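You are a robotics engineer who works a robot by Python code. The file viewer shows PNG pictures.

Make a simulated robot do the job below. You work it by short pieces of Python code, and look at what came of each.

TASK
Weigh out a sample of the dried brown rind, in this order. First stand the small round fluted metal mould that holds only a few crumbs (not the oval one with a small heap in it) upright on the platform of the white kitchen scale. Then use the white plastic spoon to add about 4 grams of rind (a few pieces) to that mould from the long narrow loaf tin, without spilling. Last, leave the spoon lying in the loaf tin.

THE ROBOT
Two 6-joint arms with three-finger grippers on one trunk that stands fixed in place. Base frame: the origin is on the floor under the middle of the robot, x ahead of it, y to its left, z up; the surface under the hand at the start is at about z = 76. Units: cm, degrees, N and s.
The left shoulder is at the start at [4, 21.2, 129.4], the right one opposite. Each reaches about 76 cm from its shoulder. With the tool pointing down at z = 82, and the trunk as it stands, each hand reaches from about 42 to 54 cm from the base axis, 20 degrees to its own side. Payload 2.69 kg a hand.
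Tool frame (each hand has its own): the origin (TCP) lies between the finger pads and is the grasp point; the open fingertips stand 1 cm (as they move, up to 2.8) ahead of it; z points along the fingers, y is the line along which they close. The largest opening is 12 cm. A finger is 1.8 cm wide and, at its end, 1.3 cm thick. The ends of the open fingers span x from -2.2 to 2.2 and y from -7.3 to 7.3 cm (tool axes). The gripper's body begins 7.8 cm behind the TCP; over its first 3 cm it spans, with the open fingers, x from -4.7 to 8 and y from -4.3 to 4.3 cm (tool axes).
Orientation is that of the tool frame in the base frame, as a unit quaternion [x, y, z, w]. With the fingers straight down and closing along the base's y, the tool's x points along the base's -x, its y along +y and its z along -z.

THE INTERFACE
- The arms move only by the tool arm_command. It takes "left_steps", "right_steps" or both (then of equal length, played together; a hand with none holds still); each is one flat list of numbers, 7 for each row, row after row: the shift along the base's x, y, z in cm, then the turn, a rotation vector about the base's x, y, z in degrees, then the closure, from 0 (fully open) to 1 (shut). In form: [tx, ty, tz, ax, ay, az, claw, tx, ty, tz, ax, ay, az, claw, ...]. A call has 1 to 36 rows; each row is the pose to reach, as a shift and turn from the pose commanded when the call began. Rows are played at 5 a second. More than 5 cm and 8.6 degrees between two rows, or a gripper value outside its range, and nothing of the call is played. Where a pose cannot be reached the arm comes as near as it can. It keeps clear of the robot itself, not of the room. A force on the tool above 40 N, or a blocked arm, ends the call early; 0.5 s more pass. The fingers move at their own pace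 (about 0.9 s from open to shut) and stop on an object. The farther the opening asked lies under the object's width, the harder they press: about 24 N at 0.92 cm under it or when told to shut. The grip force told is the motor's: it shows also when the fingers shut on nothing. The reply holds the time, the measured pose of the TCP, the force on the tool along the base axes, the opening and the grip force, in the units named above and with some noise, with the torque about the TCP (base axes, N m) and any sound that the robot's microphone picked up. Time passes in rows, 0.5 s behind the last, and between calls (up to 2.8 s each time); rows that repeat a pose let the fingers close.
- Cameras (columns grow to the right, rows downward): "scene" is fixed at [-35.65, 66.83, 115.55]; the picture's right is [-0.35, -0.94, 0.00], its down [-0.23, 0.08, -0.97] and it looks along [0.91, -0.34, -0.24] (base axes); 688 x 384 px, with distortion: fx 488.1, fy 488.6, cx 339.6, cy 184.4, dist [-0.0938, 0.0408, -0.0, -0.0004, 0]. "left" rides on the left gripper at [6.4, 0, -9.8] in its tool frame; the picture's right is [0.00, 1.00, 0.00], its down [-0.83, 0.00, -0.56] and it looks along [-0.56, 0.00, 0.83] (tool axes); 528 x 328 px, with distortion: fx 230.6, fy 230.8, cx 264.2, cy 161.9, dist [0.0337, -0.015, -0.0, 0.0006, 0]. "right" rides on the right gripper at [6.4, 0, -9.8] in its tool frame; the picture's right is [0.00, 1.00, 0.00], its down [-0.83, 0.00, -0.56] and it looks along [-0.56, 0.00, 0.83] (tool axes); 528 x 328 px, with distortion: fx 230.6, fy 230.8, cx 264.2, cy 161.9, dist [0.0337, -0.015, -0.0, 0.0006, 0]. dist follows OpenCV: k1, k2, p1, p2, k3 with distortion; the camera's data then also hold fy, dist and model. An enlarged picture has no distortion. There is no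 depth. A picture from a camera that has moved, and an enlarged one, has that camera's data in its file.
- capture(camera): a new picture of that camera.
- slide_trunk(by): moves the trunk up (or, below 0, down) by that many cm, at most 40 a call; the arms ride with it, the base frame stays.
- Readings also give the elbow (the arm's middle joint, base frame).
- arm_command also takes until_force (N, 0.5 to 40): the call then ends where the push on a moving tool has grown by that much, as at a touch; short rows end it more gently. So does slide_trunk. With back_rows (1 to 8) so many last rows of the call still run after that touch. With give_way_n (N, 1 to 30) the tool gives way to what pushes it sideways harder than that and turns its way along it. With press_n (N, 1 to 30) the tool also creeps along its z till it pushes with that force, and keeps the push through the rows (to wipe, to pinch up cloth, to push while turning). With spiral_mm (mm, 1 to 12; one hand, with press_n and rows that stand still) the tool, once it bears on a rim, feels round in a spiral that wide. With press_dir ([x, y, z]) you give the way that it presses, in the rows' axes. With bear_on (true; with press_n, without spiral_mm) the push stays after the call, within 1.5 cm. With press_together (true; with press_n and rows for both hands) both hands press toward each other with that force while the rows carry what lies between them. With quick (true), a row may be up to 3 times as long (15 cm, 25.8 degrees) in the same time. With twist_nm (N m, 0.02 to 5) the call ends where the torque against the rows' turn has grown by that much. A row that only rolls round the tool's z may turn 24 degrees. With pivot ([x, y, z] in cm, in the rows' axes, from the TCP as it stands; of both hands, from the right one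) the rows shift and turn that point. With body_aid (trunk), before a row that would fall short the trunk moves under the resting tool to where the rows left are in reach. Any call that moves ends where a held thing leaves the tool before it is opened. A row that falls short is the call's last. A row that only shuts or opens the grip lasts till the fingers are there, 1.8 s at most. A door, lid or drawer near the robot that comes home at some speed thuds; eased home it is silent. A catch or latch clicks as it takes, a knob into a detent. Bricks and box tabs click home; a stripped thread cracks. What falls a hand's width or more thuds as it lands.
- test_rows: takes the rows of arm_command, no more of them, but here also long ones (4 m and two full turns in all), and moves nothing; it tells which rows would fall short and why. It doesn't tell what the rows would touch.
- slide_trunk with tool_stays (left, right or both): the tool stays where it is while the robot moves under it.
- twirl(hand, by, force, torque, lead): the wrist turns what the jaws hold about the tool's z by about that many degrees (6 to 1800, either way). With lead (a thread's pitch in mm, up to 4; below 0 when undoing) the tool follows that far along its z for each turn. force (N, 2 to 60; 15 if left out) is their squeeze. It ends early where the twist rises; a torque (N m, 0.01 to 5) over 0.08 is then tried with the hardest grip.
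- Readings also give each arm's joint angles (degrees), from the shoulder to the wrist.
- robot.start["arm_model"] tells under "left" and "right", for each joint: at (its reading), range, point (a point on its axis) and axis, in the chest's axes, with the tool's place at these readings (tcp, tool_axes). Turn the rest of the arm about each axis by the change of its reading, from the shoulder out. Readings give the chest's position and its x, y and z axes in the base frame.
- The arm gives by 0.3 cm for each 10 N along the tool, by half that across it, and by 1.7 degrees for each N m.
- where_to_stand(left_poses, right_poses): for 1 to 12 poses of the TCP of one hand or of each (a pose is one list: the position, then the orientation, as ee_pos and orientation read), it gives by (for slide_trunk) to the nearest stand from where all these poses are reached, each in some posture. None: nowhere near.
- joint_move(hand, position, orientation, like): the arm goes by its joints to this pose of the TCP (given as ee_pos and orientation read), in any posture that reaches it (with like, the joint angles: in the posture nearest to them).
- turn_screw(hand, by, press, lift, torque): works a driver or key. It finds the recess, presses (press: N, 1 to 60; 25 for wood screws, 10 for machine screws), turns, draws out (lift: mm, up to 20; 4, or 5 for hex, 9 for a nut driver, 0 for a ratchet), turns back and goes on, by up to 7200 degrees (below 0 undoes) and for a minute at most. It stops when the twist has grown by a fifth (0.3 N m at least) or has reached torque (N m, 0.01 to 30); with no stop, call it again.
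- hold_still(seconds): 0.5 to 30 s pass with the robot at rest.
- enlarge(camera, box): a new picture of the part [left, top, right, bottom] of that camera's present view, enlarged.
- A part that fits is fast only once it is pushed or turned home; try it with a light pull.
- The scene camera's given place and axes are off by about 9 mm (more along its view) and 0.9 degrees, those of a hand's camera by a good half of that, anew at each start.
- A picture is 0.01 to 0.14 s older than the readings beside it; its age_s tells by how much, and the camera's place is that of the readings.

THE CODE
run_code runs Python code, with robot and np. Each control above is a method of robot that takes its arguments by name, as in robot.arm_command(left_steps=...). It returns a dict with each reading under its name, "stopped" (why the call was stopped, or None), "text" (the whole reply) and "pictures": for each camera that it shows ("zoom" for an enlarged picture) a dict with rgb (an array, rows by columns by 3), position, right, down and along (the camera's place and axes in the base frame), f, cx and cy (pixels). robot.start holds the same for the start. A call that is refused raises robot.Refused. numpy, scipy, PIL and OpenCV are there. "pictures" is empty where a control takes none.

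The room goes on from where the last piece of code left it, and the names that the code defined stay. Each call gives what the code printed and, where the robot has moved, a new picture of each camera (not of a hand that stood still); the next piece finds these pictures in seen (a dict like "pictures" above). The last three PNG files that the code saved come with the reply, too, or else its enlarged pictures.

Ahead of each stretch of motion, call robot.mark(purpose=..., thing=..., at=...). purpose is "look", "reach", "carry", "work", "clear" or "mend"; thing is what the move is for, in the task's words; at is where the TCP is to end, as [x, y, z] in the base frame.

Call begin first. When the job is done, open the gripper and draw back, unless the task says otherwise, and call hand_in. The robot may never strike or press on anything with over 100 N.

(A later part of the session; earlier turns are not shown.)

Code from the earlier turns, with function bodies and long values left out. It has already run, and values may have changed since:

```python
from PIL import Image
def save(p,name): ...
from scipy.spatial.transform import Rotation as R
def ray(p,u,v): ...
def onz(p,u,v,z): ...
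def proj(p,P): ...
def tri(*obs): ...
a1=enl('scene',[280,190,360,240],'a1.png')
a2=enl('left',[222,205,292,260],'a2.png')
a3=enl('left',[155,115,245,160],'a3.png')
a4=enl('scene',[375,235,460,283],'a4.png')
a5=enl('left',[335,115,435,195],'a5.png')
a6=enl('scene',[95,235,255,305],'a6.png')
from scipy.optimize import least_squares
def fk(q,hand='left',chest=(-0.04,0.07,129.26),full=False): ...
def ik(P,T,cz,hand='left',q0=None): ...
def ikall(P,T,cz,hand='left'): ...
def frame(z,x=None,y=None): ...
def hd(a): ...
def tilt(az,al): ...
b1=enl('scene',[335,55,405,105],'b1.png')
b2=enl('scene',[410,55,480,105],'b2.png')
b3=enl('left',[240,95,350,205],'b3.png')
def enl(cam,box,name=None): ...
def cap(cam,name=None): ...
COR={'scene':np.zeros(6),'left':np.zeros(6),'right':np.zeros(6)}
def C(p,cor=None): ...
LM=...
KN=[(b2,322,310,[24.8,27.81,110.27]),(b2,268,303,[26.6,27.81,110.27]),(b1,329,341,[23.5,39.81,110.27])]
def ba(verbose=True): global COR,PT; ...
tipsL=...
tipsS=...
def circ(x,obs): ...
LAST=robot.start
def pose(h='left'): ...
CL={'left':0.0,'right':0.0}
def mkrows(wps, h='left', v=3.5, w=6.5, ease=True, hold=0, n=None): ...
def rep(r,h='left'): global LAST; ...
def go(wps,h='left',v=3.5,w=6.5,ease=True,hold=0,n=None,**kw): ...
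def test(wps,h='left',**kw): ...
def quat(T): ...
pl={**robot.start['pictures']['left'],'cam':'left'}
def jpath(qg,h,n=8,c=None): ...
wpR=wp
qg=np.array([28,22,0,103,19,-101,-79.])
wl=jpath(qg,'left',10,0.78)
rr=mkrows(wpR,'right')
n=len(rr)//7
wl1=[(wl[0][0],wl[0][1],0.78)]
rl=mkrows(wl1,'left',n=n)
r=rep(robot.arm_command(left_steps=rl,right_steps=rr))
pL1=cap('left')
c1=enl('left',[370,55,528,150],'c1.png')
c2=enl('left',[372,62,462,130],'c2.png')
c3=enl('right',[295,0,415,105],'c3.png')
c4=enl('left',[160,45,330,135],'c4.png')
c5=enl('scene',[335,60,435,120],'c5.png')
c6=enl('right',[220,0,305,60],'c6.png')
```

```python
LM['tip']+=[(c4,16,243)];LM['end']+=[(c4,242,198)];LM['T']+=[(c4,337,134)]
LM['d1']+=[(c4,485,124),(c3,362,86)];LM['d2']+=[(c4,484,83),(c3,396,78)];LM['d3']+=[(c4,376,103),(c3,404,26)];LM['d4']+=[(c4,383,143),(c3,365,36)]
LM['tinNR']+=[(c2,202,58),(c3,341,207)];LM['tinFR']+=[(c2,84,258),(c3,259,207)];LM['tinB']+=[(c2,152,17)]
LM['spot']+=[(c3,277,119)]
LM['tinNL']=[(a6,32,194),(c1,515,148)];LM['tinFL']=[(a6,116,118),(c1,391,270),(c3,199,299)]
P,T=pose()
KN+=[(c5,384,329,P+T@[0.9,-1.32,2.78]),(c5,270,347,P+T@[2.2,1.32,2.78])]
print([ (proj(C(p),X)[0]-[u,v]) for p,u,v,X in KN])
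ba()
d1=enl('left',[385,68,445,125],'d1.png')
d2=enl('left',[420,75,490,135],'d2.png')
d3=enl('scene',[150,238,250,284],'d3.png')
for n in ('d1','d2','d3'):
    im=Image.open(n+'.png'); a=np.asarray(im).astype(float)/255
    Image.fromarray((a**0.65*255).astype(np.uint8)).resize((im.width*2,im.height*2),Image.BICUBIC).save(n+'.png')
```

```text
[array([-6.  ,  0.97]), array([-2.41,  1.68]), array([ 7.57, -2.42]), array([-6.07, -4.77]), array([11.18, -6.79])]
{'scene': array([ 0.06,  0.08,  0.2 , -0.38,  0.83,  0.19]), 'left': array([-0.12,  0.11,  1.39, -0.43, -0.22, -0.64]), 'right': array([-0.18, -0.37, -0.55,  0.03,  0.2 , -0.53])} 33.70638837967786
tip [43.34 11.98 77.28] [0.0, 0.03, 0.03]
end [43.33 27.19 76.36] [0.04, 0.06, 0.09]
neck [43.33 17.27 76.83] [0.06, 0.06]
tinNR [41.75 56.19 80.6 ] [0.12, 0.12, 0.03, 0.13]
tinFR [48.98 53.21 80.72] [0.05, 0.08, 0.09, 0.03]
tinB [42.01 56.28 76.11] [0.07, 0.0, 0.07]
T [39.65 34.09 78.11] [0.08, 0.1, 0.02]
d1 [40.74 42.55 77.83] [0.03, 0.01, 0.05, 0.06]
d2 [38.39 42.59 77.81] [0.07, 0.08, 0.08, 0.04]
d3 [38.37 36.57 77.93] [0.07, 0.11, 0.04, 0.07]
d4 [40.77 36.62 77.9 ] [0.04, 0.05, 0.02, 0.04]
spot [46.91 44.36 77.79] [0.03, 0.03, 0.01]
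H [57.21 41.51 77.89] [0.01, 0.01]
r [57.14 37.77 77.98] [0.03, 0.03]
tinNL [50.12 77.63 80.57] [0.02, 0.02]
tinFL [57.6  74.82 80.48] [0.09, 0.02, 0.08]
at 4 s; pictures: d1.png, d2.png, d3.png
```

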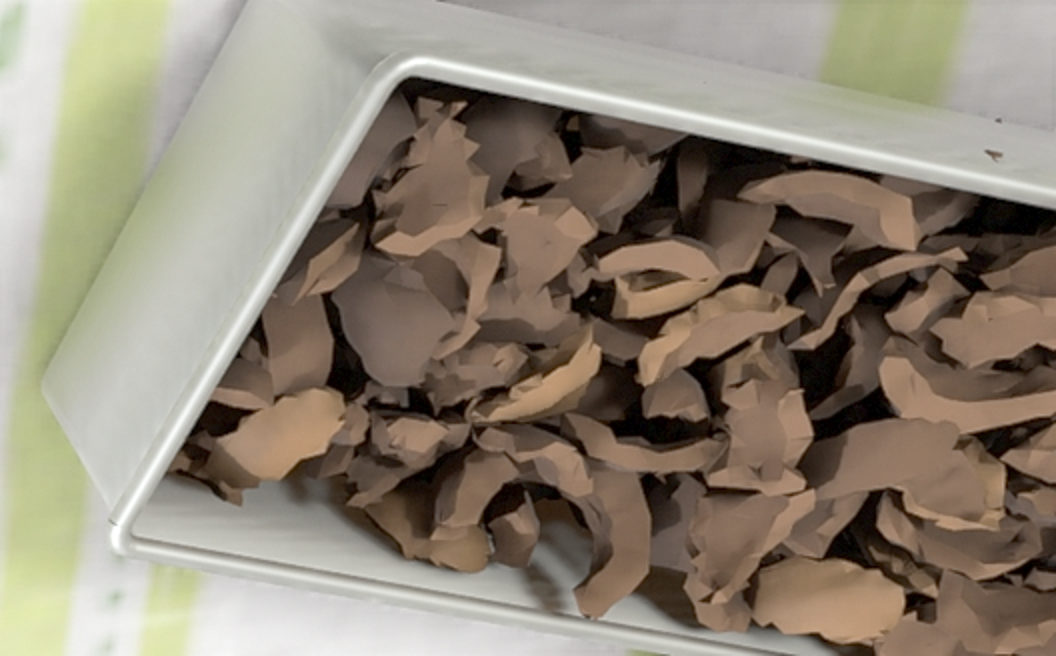

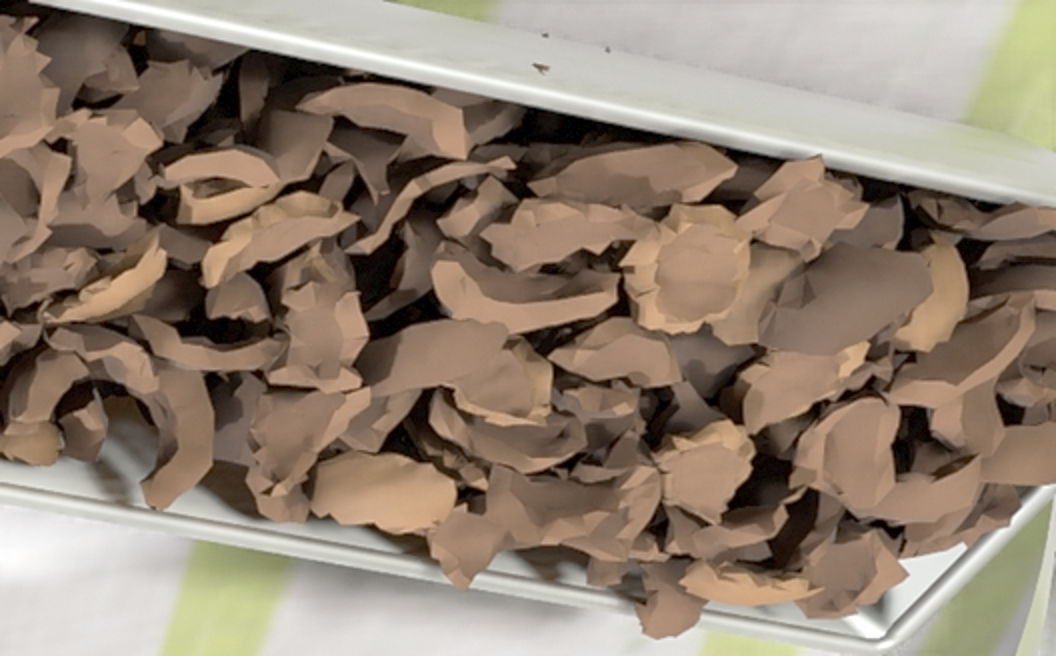

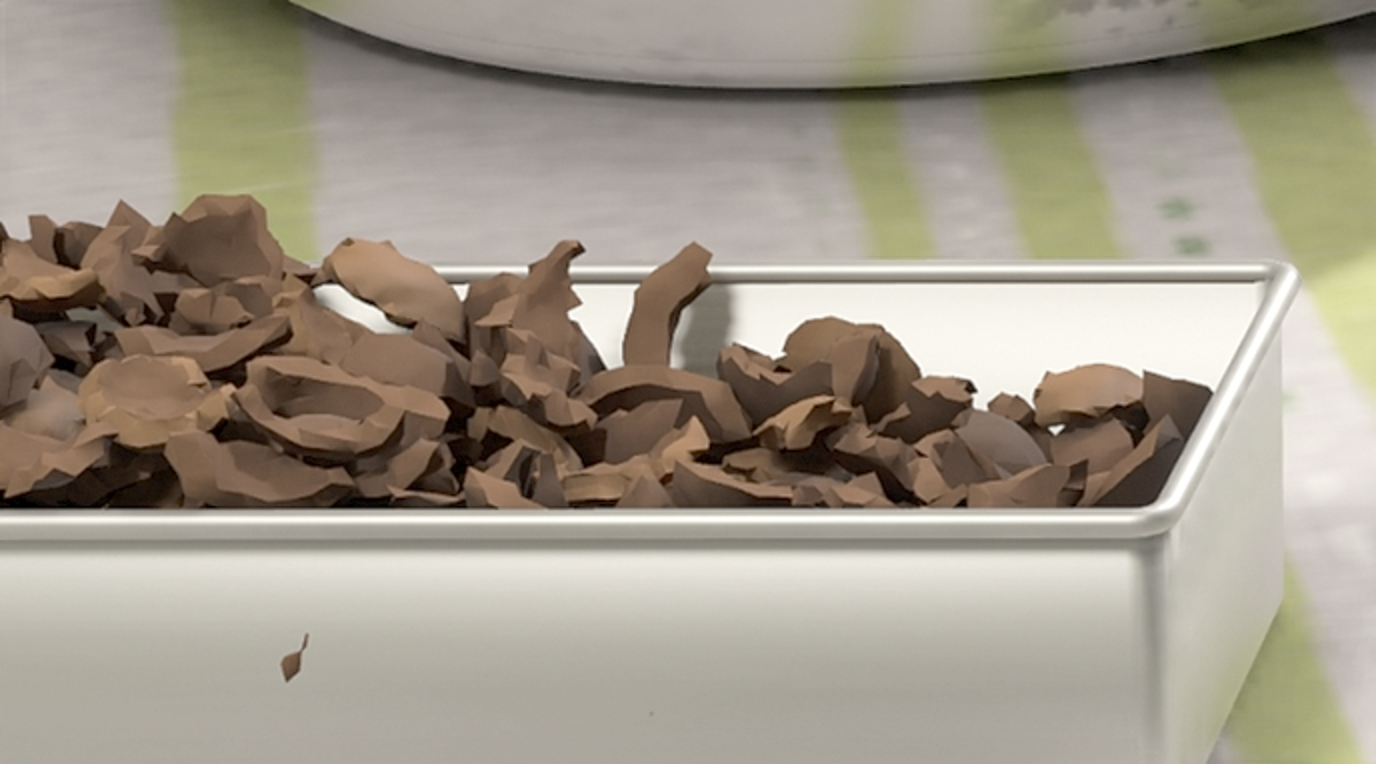

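```python
pr={**robot.start['pictures']['right'],'cam':'right'}
T0=R.from_quat([0,1,0,0]).as_matrix(); PL0=np.array([25.7,33.81,111.27]); PR0=np.array([45.38,-21.34,90.97])
P,T=pose()
KN=[(b2,322,310,PL0+T0@[.75,-6,1]),(b2,268,303,PL0+T0@[-.75,-6,1]),(b1,329,341,PL0+T0@[2.05,6,1]),
    (c5,384,329,P+T@[0.75,-1.32,2.78]),(c5,270,347,P+T@[2.05,1.32,2.78]),
    (pl,131,127,PL0+T0@[.75,-6,1]),(pl,140,160,PL0+T0@[-.75,-6,1]),(pl,408,97,PL0+T0@[2.05,6,1]),(a5,309,82,PL0+T0@[.55,6,1]),(a5,286,145,PL0+T0@[-.55,6,1]),(a5,245,266,PL0+T0@[-2.05,6,1]),
    (pr,158,143,PR0+T0@[.75,-6,1]),(pr,165,170,PR0+T0@[-.75,-6,1]),(pr,388,123,PR0+T0@[2.05,6,1]),(pr,379,152,PR0+T0@[.55,6,1]),(pr,375,166,PR0+T0@[-.55,6,1]),(pr,367,187,PR0+T0@[-2.05,6,1]),
    (c4,238,229,P+T@[0.75,-1.32,2.78]),(c4,408,150,P+T@[2.05,1.32,2.78])]
print([ (proj(C(p),X)[0]-[u,v]) for p,u,v,X in KN])
ba()
wl2=jpath(qg,'left',10,0.78)
test(wl2)
robot.mark(purpose='reach',thing='small round fluted metal mould',at=[float(x) for x in wl2[-1][0]])
r=rep(robot.joint_move(hand='left',position=[float(x) for x in wl2[-1][0]],orientation=quat(wl2[-1][1]),like=qg.tolist()))
pL2=cap('left')
```

```text
[array([-11.51,   8.28]), array([0.26, 9.94]), array([ 1.91, -1.28]), array([-10.46,  -2.1 ]), array([ 6.69, -5.28]), array([8.05, 1.33]), array([ 8.2 , -4.45]), array([0.57, 5.26]), array([ 4.27, -4.68]), array([-2.12, 14.  ]), array([ 3.54, -8.84]), array([-6.52,  0.69]), array([-6.84, -3.67]), array([-9.8 ,  1.82]), array([-8.74, -2.09]), array([-9.89,  0.29]), array([-8.15, -0.64]), array([9.16, 0.49]), array([2.6 , 1.79])]
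{'scene': array([ 0.09, -0.03,  0.37, -0.45,  0.76,  0.26]), 'left': array([ 0.03,  0.06,  1.58, -0.63, -0.34, -0.49]), 'right': array([-0.61, -0.38, -0.42,  0.16,  0.2 , -0.21])} 46.49926155223036
tip [43.46 12.07 77.24] [0.0, 0.03, 0.03]
end [43.5  27.25 76.32] [0.05, 0.07, 0.11]
neck [43.45 17.36 76.8 ] [0.05, 0.05]
tinNR [42.02 56.21 80.56] [0.13, 0.14, 0.05, 0.14]
tinFR [49.25 53.23 80.66] [0.05, 0.11, 0.11, 0.03]
tinB [42.3  56.31 76.05] [0.08, 0.02, 0.08]
T [39.85 34.15 78.08] [0.06, 0.1, 0.05]
d1 [40.96 42.59 77.79] [0.01, 0.02, 0.07, 0.06]
d2 [38.62 42.63 77.77] [0.04, 0.09, 0.09, 0.03]
d3 [38.59 36.62 77.89] [0.05, 0.11, 0.05, 0.08]
d4 [40.99 36.67 77.85] [0.03, 0.05, 0.04, 0.05]
spot [47.15 44.39 77.73] [0.04, 0.03, 0.02]
H [57.47 41.54 77.82] [0.0, 0.0]
r [57.39 37.8  77.91] [0.02, 0.02]
tinNL [50.55 77.69 80.46] [0.0, 0.0]
tinFL [57.99 74.87 80.39] [0.13, 0.05, 0.12]
every row is in reach
t 6.2 stopped None | pos [49.88, 32.49, 100.85] F [0.5, -0.2, 0.3] Tq [0.0, 0.0, 0.0] open 2.64 grip 0.1 q [27.6, 22.3, 0.0, 103.2, 19.3, -100.6, -78.9] chest [-0.04, 0.07, 129.27]
at 6 s; pictures: scene, left
```

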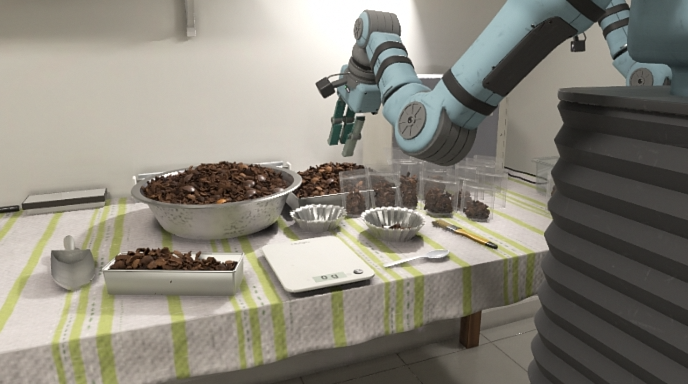

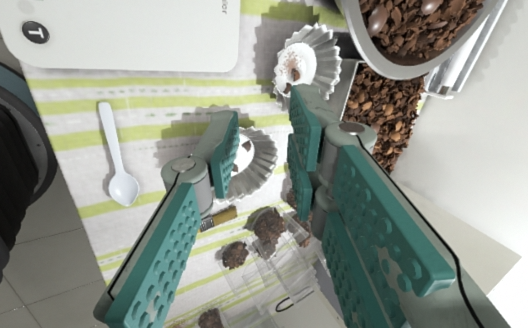

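```python
e1=enl('left',[245,15,375,105],'e1.png')
e2=enl('left',[40,92,220,212],'e2.png')
e3=enl('left',[0,0,130,82],'e3.png')
print(LAST['left_elbow'])
for n in ('tip','end','neck'): print(n,proj(C(e2),PT[n]))
print(proj(C(e3),PT['T']))
```

```text
[19.03, 32.27, 106.27]
tip [[273.63 310.44]]
end [[212.78  31.74]]
neck [[254.76 226.15]]
[[191.35 143.17]]
at 6 s; pictures: e1.png, e2.png, e3.png
```

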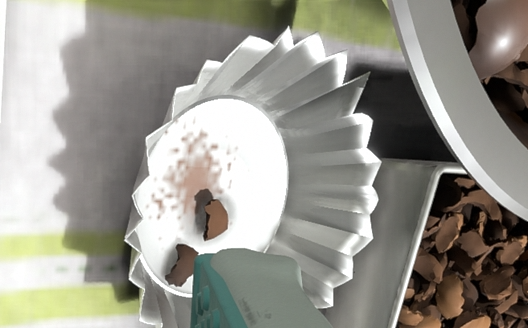

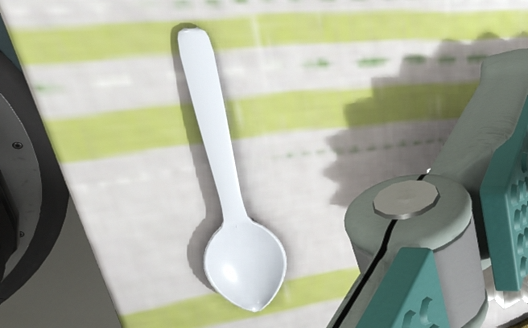

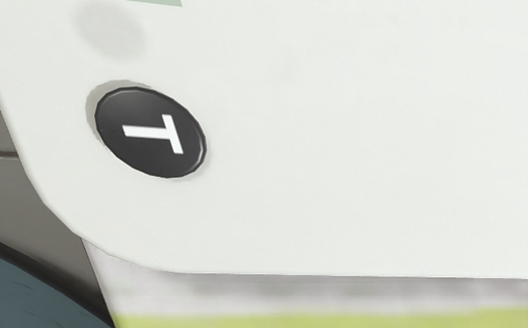

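```python
LM['tip']+=[(e2,257,312)];LM['end']+=[(e2,191,29)];LM['neck']+=[(e2,238,226)];LM['T']+=[(e3,152,133)];LM['d4']+=[(e3,182,7)]
LM['flute']=[(e1,370,72),(a2,387,230)]
ba()
tipsL2=[(290,26),(318,33),(347,51),(373,118),(381,161),(379,201),(373,238),(355,278),(333,306),(249,35),(206,60),(177,88),(146,137),(131,196),(125,238),(129,276)]
tipsR=[(90,166),(88,188),(89,208),(100,234),(384,210),(377,238),(356,259),(323,275),(285,292),(246,295),(210,290),(170,283),(135,262),(372,180),(361,153),(218,104),(266,104),(180,110)]
obs=[(a2,*t) for t in tipsL]+[(a1,*t) for t in tipsS]+[(e1,*t) for t in tipsL2]+[(c6,*t) for t in tipsR]
s=least_squares(circ,[70,32,80,7],args=(obs,));print('rim',s.x,np.std(s.fun));RIM=s.x
obs=[(e1,*t) for t in [(230,97),(268,115),(289,175),(278,228),(190,107)]]+[(a2,*t) for t in [(171,110),(353,108),(258,173),(200,157),(325,155)]]+[(c6,*t) for t in [(143,135),(170,180),(240,199),(305,180),(329,148)]]
s=least_squares(circ,[70,32,76,4],args=(obs,));print('floor',s.x,np.std(s.fun))
print('scale',[onz(C(b3),u,v,PT['spot'][2]) for u,v in [(136,70),(394,70),(145,290),(358,285),(260,48),(250,304)]])
print('near tips',[onz(C(e1),u,v,RIM[2]) for u,v in [(177,88),(146,137),(131,196),(125,238),(129,276),(143,218),(149,176)]])
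```

```text
{'scene': array([ 0.28, -0.33,  0.49, -0.67,  0.61,  0.36]), 'left': array([-0.02,  0.11,  1.63, -0.15,  0.03, -0.5 ]), 'right': array([-0.69, -0.41, -0.37,  0.07,  0.56,  0.08])} 56.97690967063646
tip [43.02 12.55 77.36] [0.05, 0.05, 0.11, 0.03]
end [42.97 27.61 76.54] [0.06, 0.09, 0.19, 0.06]
neck [43.01 17.78 76.92] [0.04, 0.06, 0.03]
tinNR [41.55 56.31 80.8 ] [0.12, 0.14, 0.07, 0.15]
tinFR [48.75 53.37 80.86] [0.05, 0.15, 0.12, 0.04]
tinB [41.81 56.43 76.3 ] [0.07, 0.06, 0.12]
T [39.41 34.4  78.28] [0.05, 0.13, 0.11, 0.02]
d1 [40.53 42.79 77.98] [0.01, 0.05, 0.11, 0.06]
d2 [38.2  42.82 77.97] [0.05, 0.12, 0.14, 0.05]
d3 [38.2  36.85 78.05] [0.04, 0.14, 0.09, 0.05]
d4 [40.56 36.87 78.04] [0.02, 0.08, 0.1, 0.04, 0.06]
spot [46.68 44.58 77.9 ] [0.06, 0.09, 0.05]
H [56.79 41.79 78.01] [0.04, 0.04]
r [56.7  38.09 78.09] [0.01, 0.01]
tinNL [49.94 77.68 80.78] [0.01, 0.01]
tinFL [57.33 74.89 80.67] [0.1, 0.04, 0.08]
flute [73.09 37.39 80.43] [0.03, 0.03]
rim [69.95 31.52 79.71  6.8 ] 0.2603967015381317
floor [70.15 31.58 76.09  4.26] 0.13407036869494027
scale [array([38.35, 31.32, 77.9 ]), array([38.27, 48.06, 77.9 ]), array([57.22, 31.54, 77.9 ]), array([56.59, 48.52, 77.9 ]), array([36.81, 39.26, 77.9 ]), array([58.67, 40.05, 77.9 ])]
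near tips [array([64.6 , 36.1 , 79.71]), array([63.57, 34.44, 79.71]), array([63.26, 32.41, 79.71]), array([63.24, 30.9 , 79.71]), array([63.66, 29.46, 79.71]), array([63.93, 31.64, 79.71]), array([63.94, 33.13, 79.71])]
at 6 s; pictures: none, as the robot has not moved
```

```python
MC=np.array([70.0,31.55,79.85]); AZ=6
TM=frame(tilt(AZ,33),y=hd(AZ)); PG=MC-hd(AZ)*6.33-0.45*TM[:,2]
pre=PG-4.5*TM[:,2]; print(PG,pre)
robot.mark(purpose='reach',thing='small round fluted metal mould',at=PG.tolist())
rep(robot.slide_trunk(by=-9))
go([(pre,TM,0.81)])
pL3=cap('left')
f1=enl('scene',[260,160,380,240],'f1.png')
print(proj(C(cap('right')),MC),proj(C(pL3),MC))
```

```text
[63.46 30.86 80.23] [61.02 30.61 84.  ]
t 7.8 stopped None | pos [49.93, 32.53, 91.92] F [0.8, -0.7, -0.4] Tq [0.02, -0.03, 0.01] open 2.64 grip 0.0 q [27.8, 22.3, 0.0, 103.0, 19.3, -100.6, -78.9] chest [-0.09, 0.01, 120.35]
t 9.3 stopped None | pos [60.96, 30.5, 83.79] F [0.2, 0.7, 0.0] Tq [-0.01, 0.03, -0.01] open 2.34 grip 0.0 q [42.0, 10.6, 0.0, 58.0, 7.8, -68.0, -89.4] chest [-0.07, -0.0, 120.36]
   left joints allow a turn about the tool's z of [80.0, -260.0]
[[257.86  74.7 ]] [[341.61  96.33]]
at 9 s; pictures: scene, right, left, f1.png
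```

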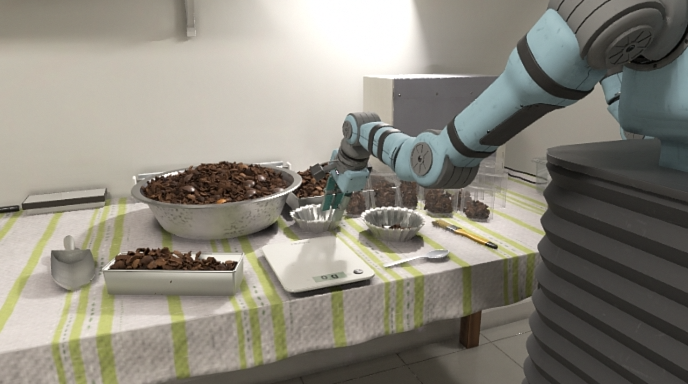

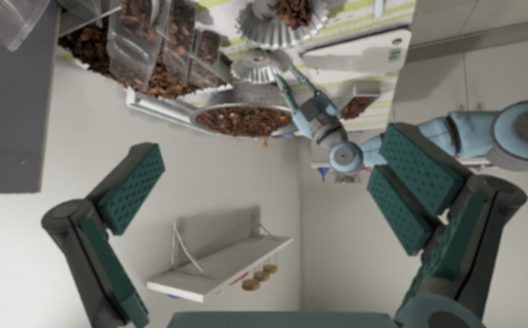

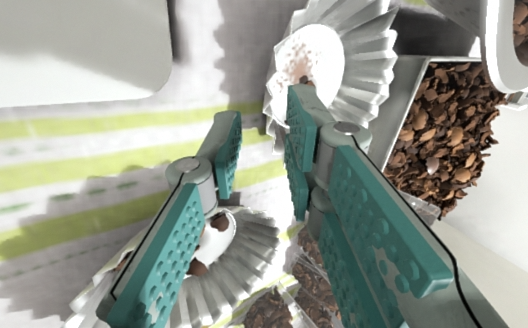

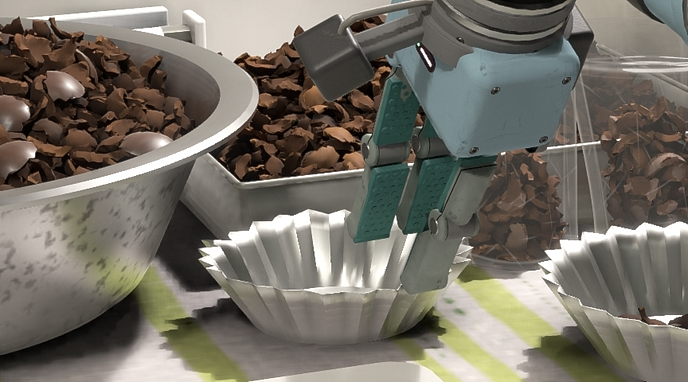

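```python
robot.mark(purpose='reach',thing='small round fluted metal mould',at=PG.tolist())
r=go([(PG,TM,0.81)],v=1.5,until_force=5)
if not r['stopped']:
    r=rep(robot.arm_command(left_steps=[0,0,0,0,0,0,1.0])); CL['left']=1.0
f1=enl('scene',[260,170,380,250],'f1.png')
f2=enl('right',[220,35,320,100],'f2.png')
```

```text
t 11.6 stopped None | pos [63.5, 30.99, 80.21] F [0.0, 0.0, 0.7] Tq [0.0, 0.0, 0.0] open 2.34 grip 0.1 q [51.6, 9.4, 0.0, 30.4, 7.2, -49.1, -92.7] chest [-0.08, 0.01, 120.36]
   left joints allow a turn about the tool's z of [80.0, -260.0]
t 12.1 stopped None | pos [63.52, 31.0, 80.18] F [0.4, 0.7, 0.1] Tq [0.01, 0.01, 0.0] open 0.92 grip 24.0 q [51.9, 9.5, 0.0, 29.7, 7.5, -48.7, -93.2] chest [-0.09, -0.0, 120.36]
   left_mean force [0.15, -0.28, 0.04]
   right_mean force [0.31, -0.25, 0.18]
   left joints allow a turn about the tool's z of [80.0, -260.0]
at 12 s; pictures: scene, left, f1.png, f2.png
```

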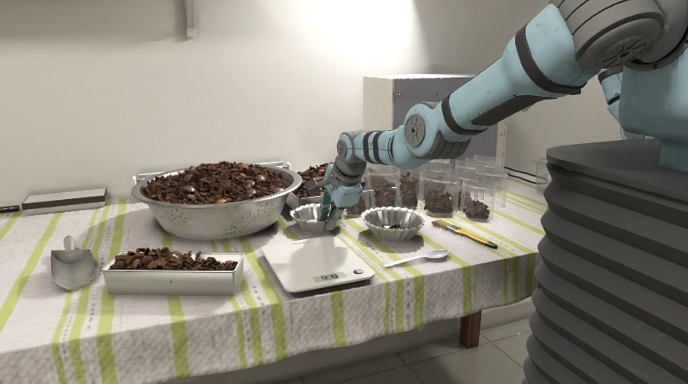

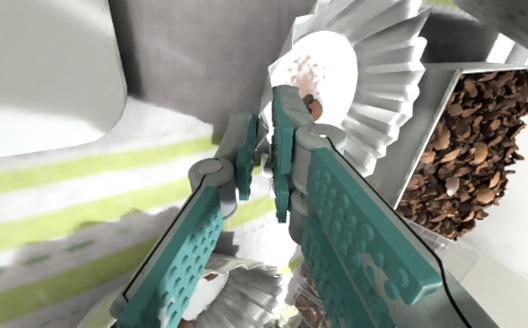

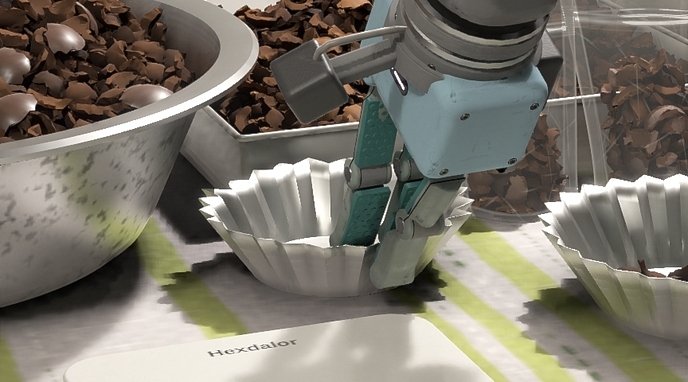

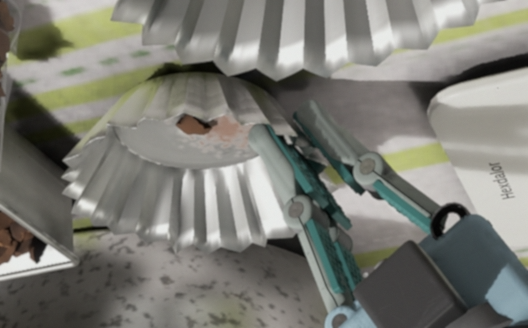

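```python
P,T=pose(); PGm=P.copy()
D=np.array([49.8-70.0,39.8-31.55,0]); PP=P+D+[0,0,1.8]
robot.mark(purpose='carry',thing='small round fluted metal mould',at=PP.tolist())
r=go([(P+[-0.6,-0.1,1.5],T,1),(P+[-2.5,-0.2,3.2],T,1),(P+[-7,0.6,3.9],T,1),(P+[-15,5.3,3.9],T,1),(P+D+[0,0,3.0],T,1)],v=2.2)
f1=enl('scene',[250,195,390,300],'f1.png')
f2=enl('right',[290,10,420,100],'f2.png')
```

```text
t 15.4 stopped None | pos [43.31, 39.27, 83.2] F [0.7, 0.2, 0.1] Tq [0.0, 0.03, 0.0] open 0.92 grip 24.0 q [2.1, 40.5, 0.0, 104.9, 32.7, -71.3, -73.9] chest [-0.11, 0.04, 120.36]
   left joints allow a turn about the tool's z of [90.0, -240.0]
at 15 s; pictures: scene, left, f1.png, f2.png
```

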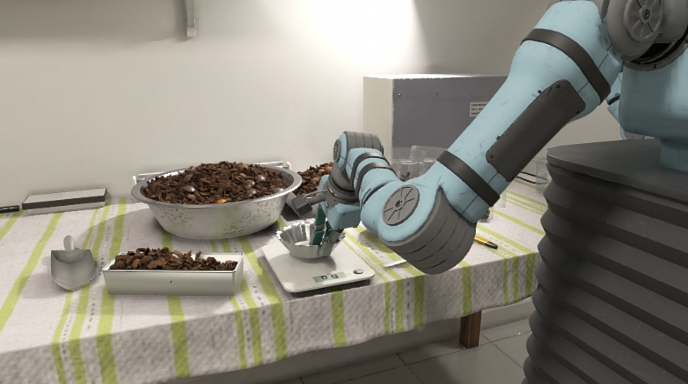

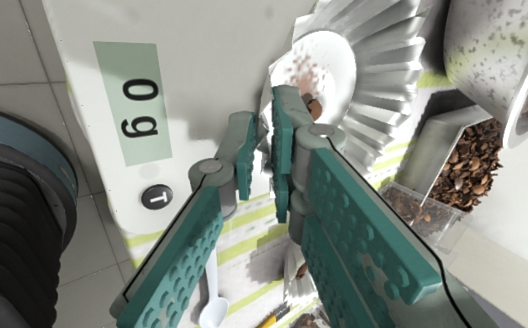

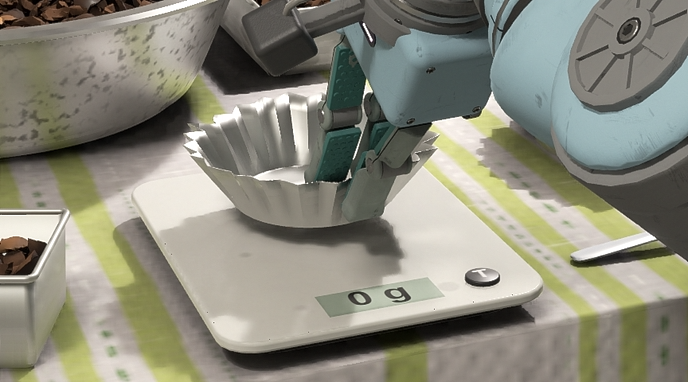

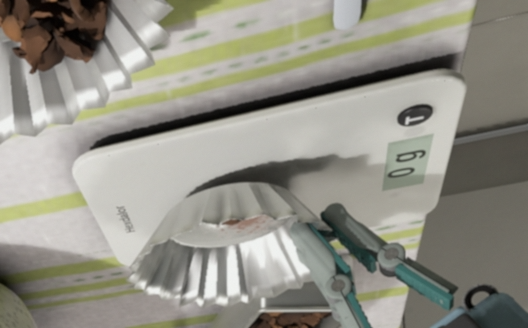

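```python
P,T=pose()
r=go([([P[0],P[1],81.9],T,1)],v=0.22,ease=False,until_force=2)
print(r['text'][:300])
f1=enl('scene',[250,195,390,300],'f1.png')
f2=enl('right',[290,10,420,100],'f2.png')
```

```text
t 16.9 stopped None | pos [43.29, 39.21, 82.06] F [-0.3, -0.3, 1.1] Tq [-0.02, -0.01, -0.02] open 0.92 grip 23.7 q [1.6, 39.1, 0.0, 103.1, 31.6, -69.4, -75.1] chest [-0.09, 0.01, 120.36]
   left joints allow a turn about the tool's z of [90.0, -240.0]
time: 16.9
left_ee_pos: [43.29, 39.21, 82.06]
left_orientation: [0.642, 0.711, 0.213, 0.192]
left_contact_force: [-0.3, -0.3, 1.1]
left_torque: [-0.02, -0.01, -0.02]
left_opening: 0.92
left_gripper_force: 23.7
left_joint angles: [1.6, 39.1, 0.0, 103.1, 31.6, -69.4, -75.1]
left_elbow: [7.49, 39.74, 9
at 17 s; pictures: scene, left, f1.png, f2.png
```

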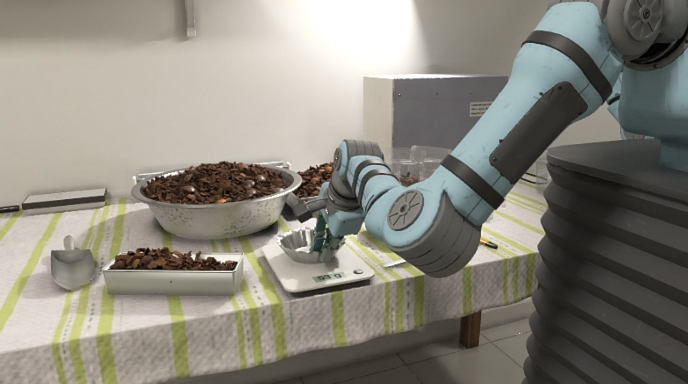

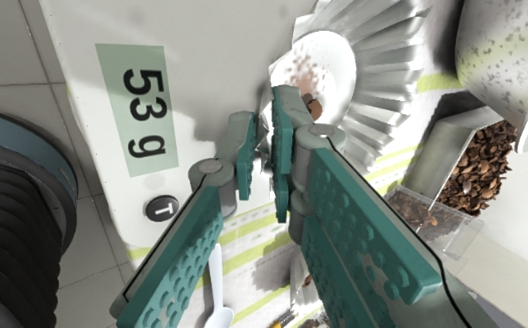

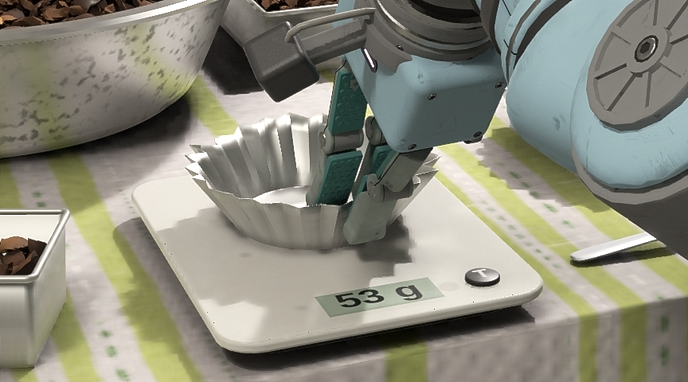

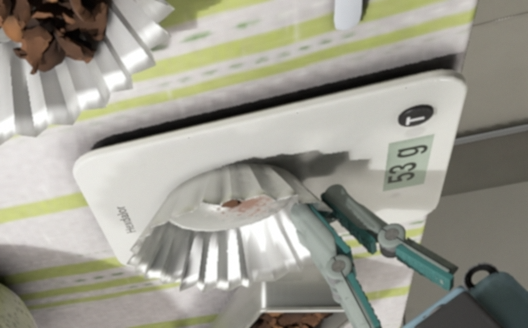

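```python
pL4=cap('left'); h1=enl('left',[170,225,290,328],'h1.png')
LM['d1']+=[(pL4,160,46)];LM['d2']+=[(pL4,95,43.5)];LM['d3']+=[(pL4,128,177)];LM['d4']+=[(pL4,178,168)];LM['T']+=[(pL4,161,208)]
ba(False);print(COR,{k:PT[k] for k in ('tip','end','neck','d1','d4','spot','tinNR','tinFR','tinB')})
def onx(p,u,v,x):
    o,d=ray(p,u,v); return o+d*(x-o[0])/d[0]
xs=PT['neck'][0]
print('top view near',[onz(C(a3),u,v,77) for u,v in [(460,144),(400,145),(330,150),(270,154),(220,155),(120,121)]])
print('top view far',[onz(C(a3),u,v,77) for u,v in [(460,171),(400,176),(330,178),(270,179),(220,179),(130,211)]])
im=np.asarray(a4['rgb']).astype(np.uint8)[100:290,40:620]; Image.fromarray(im).resize((1450,475),Image.BICUBIC).save('h2.png')
for nm,a,b in [('orange',(1090,385),(290,430)),('standing',(697,245),(592,615)),('dome',(995,435),(395,330)),('orange2',(832,398),(590,345))]:
    print(nm,tri((C(d3),a[0]/2,a[1]/2),(C(d1),b[0]/2,b[1]/2)))
print('cup',tri((C(d3),148/2,385/2),(C(d2),692/2,270/2)))
```

```text
{'scene': array([ 0.12, -0.46, -0.03, -0.84,  0.67,  0.47]), 'left': array([-0.03,  0.14,  1.61, -0.02,  0.09, -0.31]), 'right': array([-0.67, -0.4 , -0.43,  0.14,  0.46, -0.01])} {'tip': array([43.03, 12.48, 77.04]), 'end': array([43.  , 27.64, 76.26]), 'neck': array([43.02, 17.73, 76.6 ]), 'd1': array([40.58, 42.92, 77.73]), 'd4': array([40.59, 36.97, 77.81]), 'spot': array([46.79, 44.71, 77.65]), 'tinNR': array([41.66, 56.53, 80.58]), 'tinFR': array([48.89, 53.55, 80.63]), 'tinB': array([41.91, 56.66, 76.07])}
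top view near [array([42.06, 27.39, 77.  ]), array([42.1 , 25.29, 77.  ]), array([42.3 , 22.81, 77.  ]), array([42.46, 20.67, 77.  ]), array([42.5 , 18.91, 77.  ]), array([41.19, 15.67, 77.  ])]
top view far [array([43.13, 27.31, 77.  ]), array([43.33, 25.16, 77.  ]), array([43.41, 22.67, 77.  ]), array([43.46, 20.52, 77.  ]), array([43.46, 18.74, 77.  ]), array([44.77, 15.27, 77.  ])]
orange (array([47.89, 56.37, 79.83]), [0.0, 0.0])
standing (array([51.41, 61.08, 81.22]), [0.01, 0.01])
dome (array([46.44, 57.75, 79.88]), [0.1, 0.1])
orange2 (array([46.5 , 59.95, 80.88]), [0.12, 0.12])
cup (array([48.19, 68.14, 81.59]), [0.06, 0.06])
at 17 s; pictures: h1.png, h2.png
```

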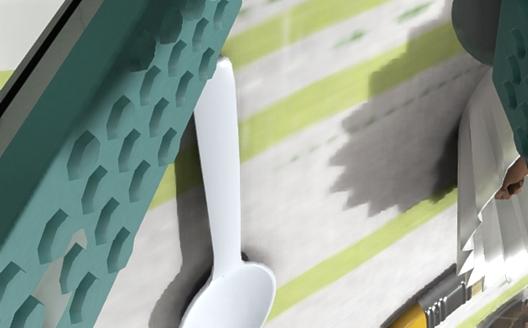

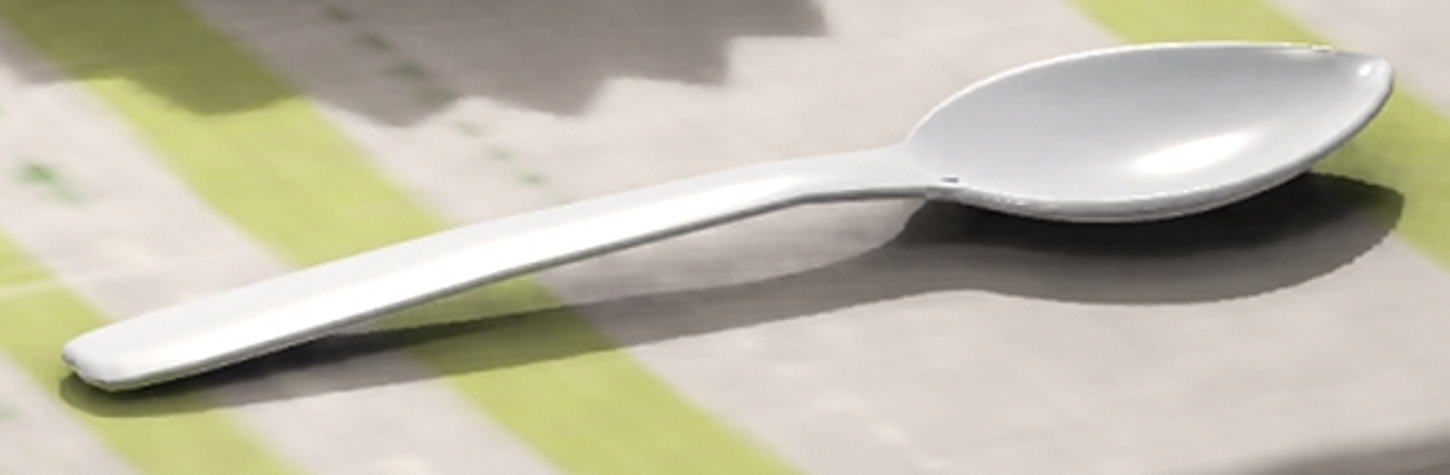

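```python
def A4(u,v): return 40+u/2.5-0.3,100+v/2.5-0.3
print('near edge');
for (u,v),w in [((115,386),.52),((300,335),.62),((500,273),.57),((650,237),.52),((800,199),.49),((920,193),.47),((1130,205),1.8)]: print(onx(C(a4),*A4(u,v),43.0-w))
print('far edge')
for (u,v),w in [((75,338),.52),((300,268),.62),((500,218),.57),((650,184),.52),((780,160),.49),((900,146),.47),((1150,44),1.8)]: print(onx(C(a4),*A4(u,v),43.0+w))
N0=(PT['tinNR']+PT['tinFR'])/2; N1=(PT['tinNL']+PT['tinFL'])/2
TA=np.degrees(np.arctan2(*(N1-N0)[[1,0]])); print(N0,N1,TA)
def tinpt(s,l,z): 
    p=N0+hd(TA)*s+hd(TA+90)*l; p[2]=z; return p
def sframe(az,p,roll=0):
    # spoon frame: columns u (to tip), v (left), w (up); p pitches tip down
    return (R.from_euler('z',az,degrees=True)*R.from_euler('y',p,degrees=True)*R.from_euler('x',roll,degrees=True)).as_matrix()
S0=sframe(-90,0); TIP0=np.array([43.02,12.5,77.1])
def setgrasp(P,T):
    global G_T,G_P
    G_T=S0.T@T; G_P=S0.T@(np.array(P)-TIP0)
def tool(tip,az,p,roll=0):
    S=sframe(az,p,roll); return np.array(tip)+S@G_P, S@G_T
for al in (0,8):
    Tg=frame(tilt(90,al),x=hd(90)); Pg=np.array([43,21.8,76.3])-2.7*Tg[:,2]; setgrasp(Pg,Tg)
    for s_,z,p in [(8,80,55),(6,77.5,50),(2,77.5,38),(1.5,79,30),(1.5,81,25),(1.5,82,20),(1.5,82,15),(3,82,25),(4,82,30)]:
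        P,T=tool(tinpt(s_,0.5,z),TA+180,p); W=P-22.04*T[:,2]
        print(al,s_,z,p,'wrist',W,round(float(np.linalg.norm(W[:2]-[3.9,21.2])),1))
```

```text
near edge
[42.48 27.49 76.2 ]
[42.38 25.51 76.46]
[42.43 23.26 76.74]
[42.48 21.53 76.82]
[42.51 19.8  76.95]
[42.53 18.39 76.78]
[41.2  16.75 76.92]
far edge
[43.52 27.42 76.27]
[43.62 24.88 76.56]
[43.57 22.64 76.77]
[43.52 20.95 76.89]
[43.49 19.46 76.93]
[43.47 18.07 76.87]
[44.8  14.26 76.89]
[45.28 55.04 80.61] [53.86 76.64 80.54] 68.32622642193981
0 8 80 55 wrist [ 42.48  49.4  101.35] 47.8
0 6 77.5 50 wrist [ 42.45  49.32 100.01] 47.7
0 2 77.5 38 wrist [ 42.8   50.21 102.09] 48.5
0 1.5 79 30 wrist [ 43.9   52.99 104.38] 51.1
0 1.5 81 25 wrist [ 44.73  55.06 106.63] 53.0
0 1.5 82 20 wrist [ 45.55  57.14 107.68] 55.0
0 1.5 82 15 wrist [ 46.38  59.22 107.53] 57.0
0 3 82 25 wrist [ 45.28  56.45 107.63] 54.4
0 4 82 30 wrist [ 44.83  55.31 107.38] 53.3
8 8 80 55 wrist [41.82 47.75 98.39] 46.3
8 6 77.5 50 wrist [41.7  47.44 97.22] 46.0
8 2 77.5 38 wrist [41.85 47.82 99.78] 46.4
8 1.5 79 30 wrist [ 42.85  50.33 102.45] 48.6
8 1.5 81 25 wrist [ 43.61  52.25 104.95] 50.4
8 1.5 82 20 wrist [ 44.39  54.21 106.27] 52.2
8 1.5 82 15 wrist [ 45.17  56.19 106.41] 54.1
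8 3 82 25 wrist [ 44.16  53.65 105.95] 51.7
8 4 82 30 wrist [ 43.77  52.65 105.45] 50.8
at 17 s; pictures: none, as the robot has not moved
```

```python
P,T=pose()
TG=frame(tilt(-90,9),x=hd(90)); FT=np.array([42.98,22.8,76.25]); PSG=FT-2.75*TG[:,2]
Ry=lambda a:R.from_euler('y',-a,degrees=True).as_matrix()
Tp=Ry(4)@TG; Ppre=FT+[0,0,2.2]-2.75*Tp[:,2]
back=P-4.5*T[:,2]
wp=[(back,T,0.81),([41.2,30,85.5],Ry(20)@frame(tilt(-90,4),x=hd(92)),0.81),(Ppre,Tp,0.81)]
test(wp+[(PSG,TG,0.81)])
q=LAST['left_joint angles']
for w in wp+[(PSG,TG,0.81)]:
    q,e=ik(np.array(w[0]),w[1],120.36,'left',q);print(w[0],q,e)
```

```text
every row is in reach
[40.83 38.96 85.82] [ -3.2   48.16   0.   114.14  36.11 -72.3  -65.34] 2.0247466968100236e-12
[41.2, 30, 85.5] [  12.6    26.77    0.    112.33   31.27 -101.83  -77.03] 2.790004736420794e-14
[42.79 23.23 81.16] [  24.55    9.77    0.     90.48   19.44 -110.76  -86.46] 1.6582852929542296e-14
[42.98 23.23 78.97] [  26.78    8.76    0.     81.64   17.75 -108.5   -88.31] 5.328718784999235e-11
at 17 s; pictures: scene
```

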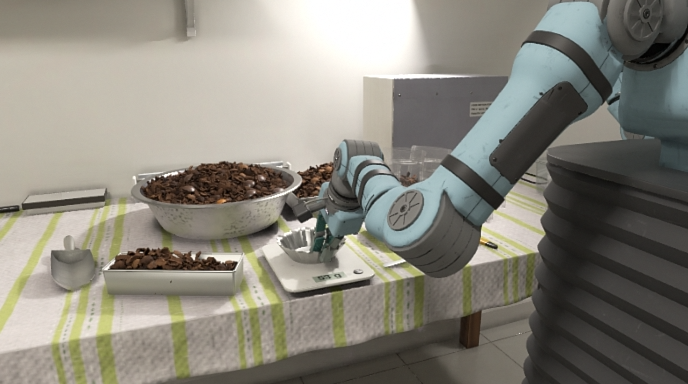

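```python
robot.mark(purpose='clear',thing='small round fluted metal mould',at=back.tolist())
rep(robot.arm_command(left_steps=[0,0,0,0,0,0,0.81])); CL['left']=0.81
robot.mark(purpose='reach',thing='white plastic spoon',at=PSG.tolist())
r=go(wp,v=2.6,w=5)
f1=enl('scene',[250,205,390,300],'f1.png')
f2=enl('scene',[370,215,470,280],'f2.png')
f3=enl('left',[180,0,350,250],'f3.png')
```

```text
t 17.6 stopped None | pos [43.29, 39.21, 82.01] F [0.2, 0.4, -0.2] Tq [0.0, 0.03, 0.01] open 2.32 grip 0.2 q [1.6, 39.0, 0.0, 103.0, 31.6, -69.3, -75.2] chest [-0.07, 0.02, 120.36]
   left_mean force [-0.08, 0.08, 0.37]
   right_mean force [-0.14, -0.1, -0.15]
   left joints allow a turn about the tool's z of [90.0, -240.0]
t 20.4 stopped None | pos [42.82, 23.26, 81.02] F [-1.0, 0.3, -0.2] Tq [0.01, -0.04, 0.02] open 2.32 grip 0.0 q [24.1, 9.9, 0.0, 91.0, 19.4, -110.6, -86.6] chest [-0.09, 0.01, 120.36]
   left joints allow a turn about the tool's z of [80.0, -250.0]
at 20 s; pictures: scene, left, f1.png, f2.png, f3.png
```

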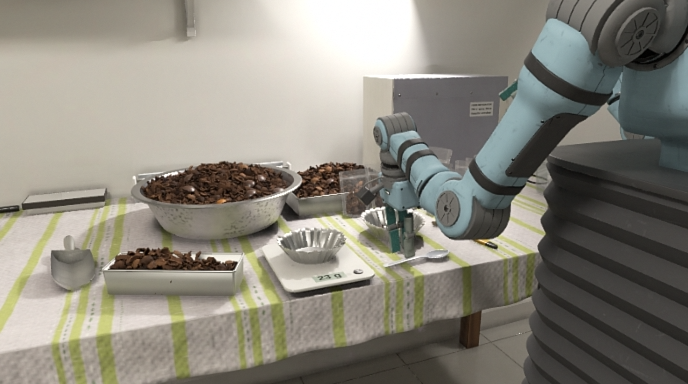

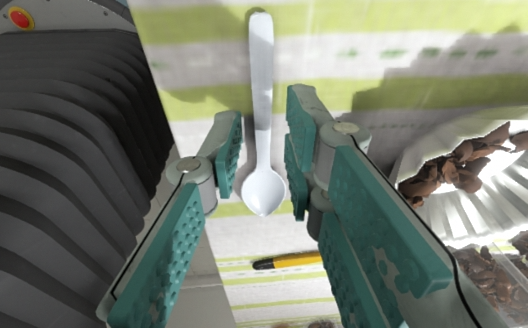

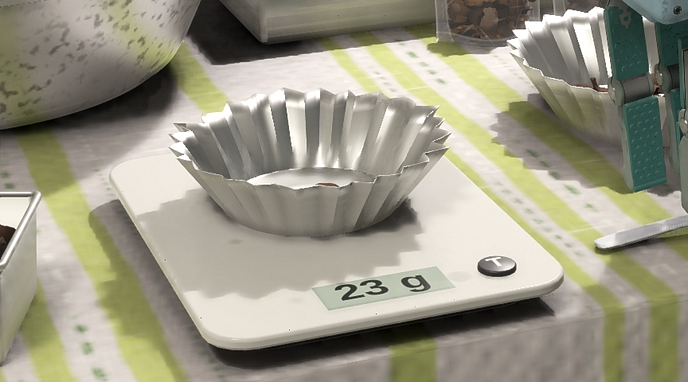

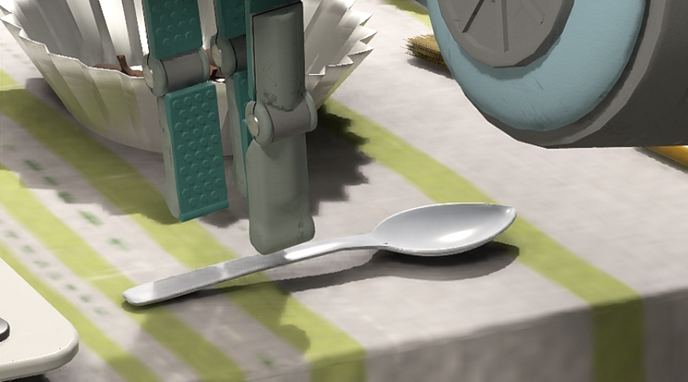

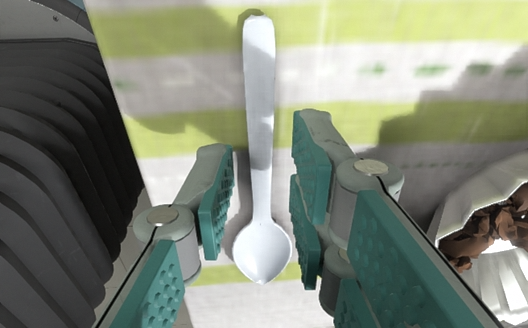

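```python
LM['tip']+=[(f3,261,283)];LM['end']+=[(f3,258,15.5)]
ba(False);print(COR,{k:PT[k] for k in ('tip','end','neck','d1','spot','tinNR','tinFR','tinB')})
print(onz(C(f3),258,15.5,76.25),onz(C(f3),260,120,76.7),onz(C(f3),262,210,76.9),onz(C(f3),261,283,77.05))
xg=onz(C(f3),260.5,150,76.8)[0]
PSG=np.array([xg,22.8,76.1])-2.75*TG[:,2]
r=go([(PSG+[0,0,0.9],TG,0.81),(PSG,TG,0.81)],v=0.2,w=1.5,ease=False,until_force=2)
P,T=pose(); print('lowest corner',P+T@[2.1,1.2,2.75],T)
f2=enl('scene',[375,225,455,275],'f2.png')
f3=enl('left',[200,0,330,250],'f3.png')
```

```text
{'scene': array([ 0.  , -0.7 ,  0.05, -1.01,  0.76,  0.63]), 'left': array([-0.02,  0.16,  1.62,  0.01,  0.07, -0.16]), 'right': array([-0.66, -0.4 , -0.44,  0.12,  0.42,  0.  ])} {'tip': array([43.02, 12.47, 76.89]), 'end': array([43. , 27.7, 76.2]), 'neck': array([43.03, 17.72, 76.49]), 'd1': array([40.61, 42.94, 77.73]), 'spot': array([46.82, 44.73, 77.64]), 'tinNR': array([41.71, 56.55, 80.62]), 'tinFR': array([48.94, 53.56, 80.65]), 'tinB': array([41.96, 56.68, 76.1 ])}
[42.96 27.83 76.25] [42.96 24.21 76.7 ] [43.01 19.35 76.9 ] [42.9  13.06 77.05]
t 23.4 stopped stopped in row 12 (left hand): the force on the tool changed by as much as was asked; the commanded pose now lies on the row's line, as far along as the tool got | pos [42.91, 23.06, 79.14] F [-0.8, 1.1, 0.4] Tq [0.03, -0.04, -0.01] open 2.32 grip 0.1 q [26.7, 8.9, 0.0, 82.2, 17.9, -109.1, -88.3] chest [-0.1, -0.0, 120.36]
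   left joints allow a turn about the tool's z of [80.0, -260.0]
   stopped in row 12 (left hand) the force on the tool changed by as much as was asked; the commanded pose now lies on the row's line, as far along as the tool got
lowest corner [44.1  24.7  76.09] [[ 0.    1.   -0.  ]
 [ 0.99 -0.   -0.16]
 [-0.16 -0.   -0.99]]
at 23 s; pictures: scene, left, f2.png, f3.png
```

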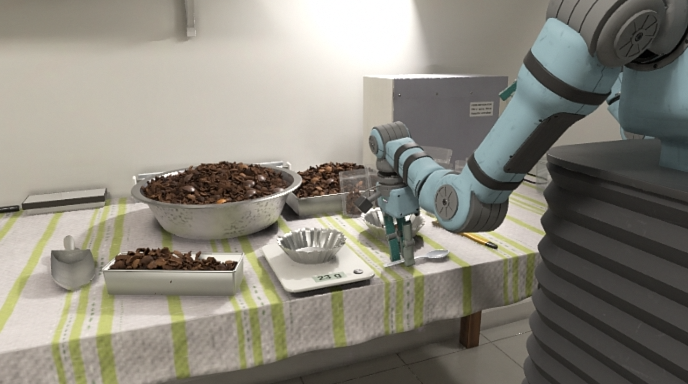

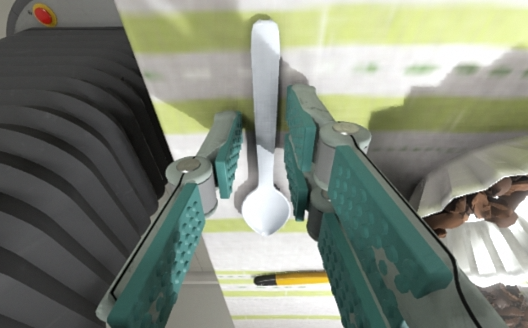

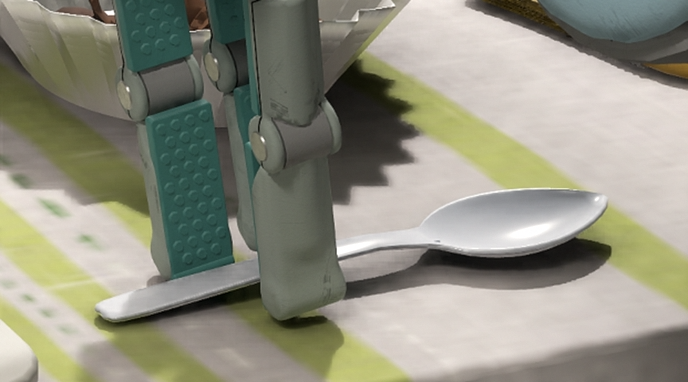

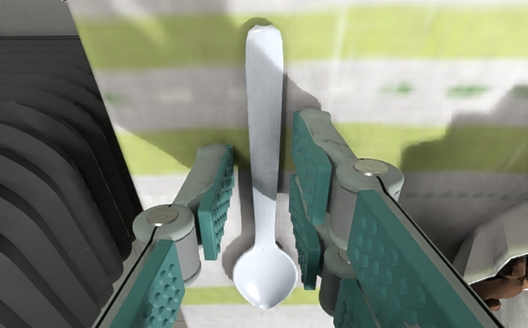

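```python
r=rep(robot.arm_command(left_steps=[0,0,0,0,0,0,0.81]*2+[0,0,0,0,0,0,0.87]+[0,0,0,0,0,0,1.0]*2,press_n=2)); CL['left']=1.0
P,T=pose(); print('lowest corner',P+T@[2.1,1.2,2.75])
f2=enl('scene',[375,225,455,275],'f2.png')
f3=enl('left',[200,0,330,250],'f3.png')
pR=cap('right');c=proj(C(pR),[43,22,77])[0];print(c)
f4=enl('right',[c[0]-45,max(0,c[1]-30),c[0]+45,max(0,c[1]-30)+56],'f4.png')
```

```text
t 25.4 stopped None | pos [42.78, 23.29, 78.99] F [-0.1, -0.2, 2.9] Tq [0.07, 0.04, -0.02] open 1.14 grip 24.0 q [26.6, 8.9, 0.0, 82.2, 17.9, -108.9, -88.3] chest [-0.12, -0.02, 120.36]
   left_mean force [0.04, -0.06, 1.62]
   right_mean force [-0.04, 0.16, 0.07]
   left joints allow a turn about the tool's z of [80.0, -260.0]
lowest corner [43.99 24.93 75.94]
[380.48  -0.42]
at 25 s; pictures: scene, left, f2.png, f3.png, f4.png
```

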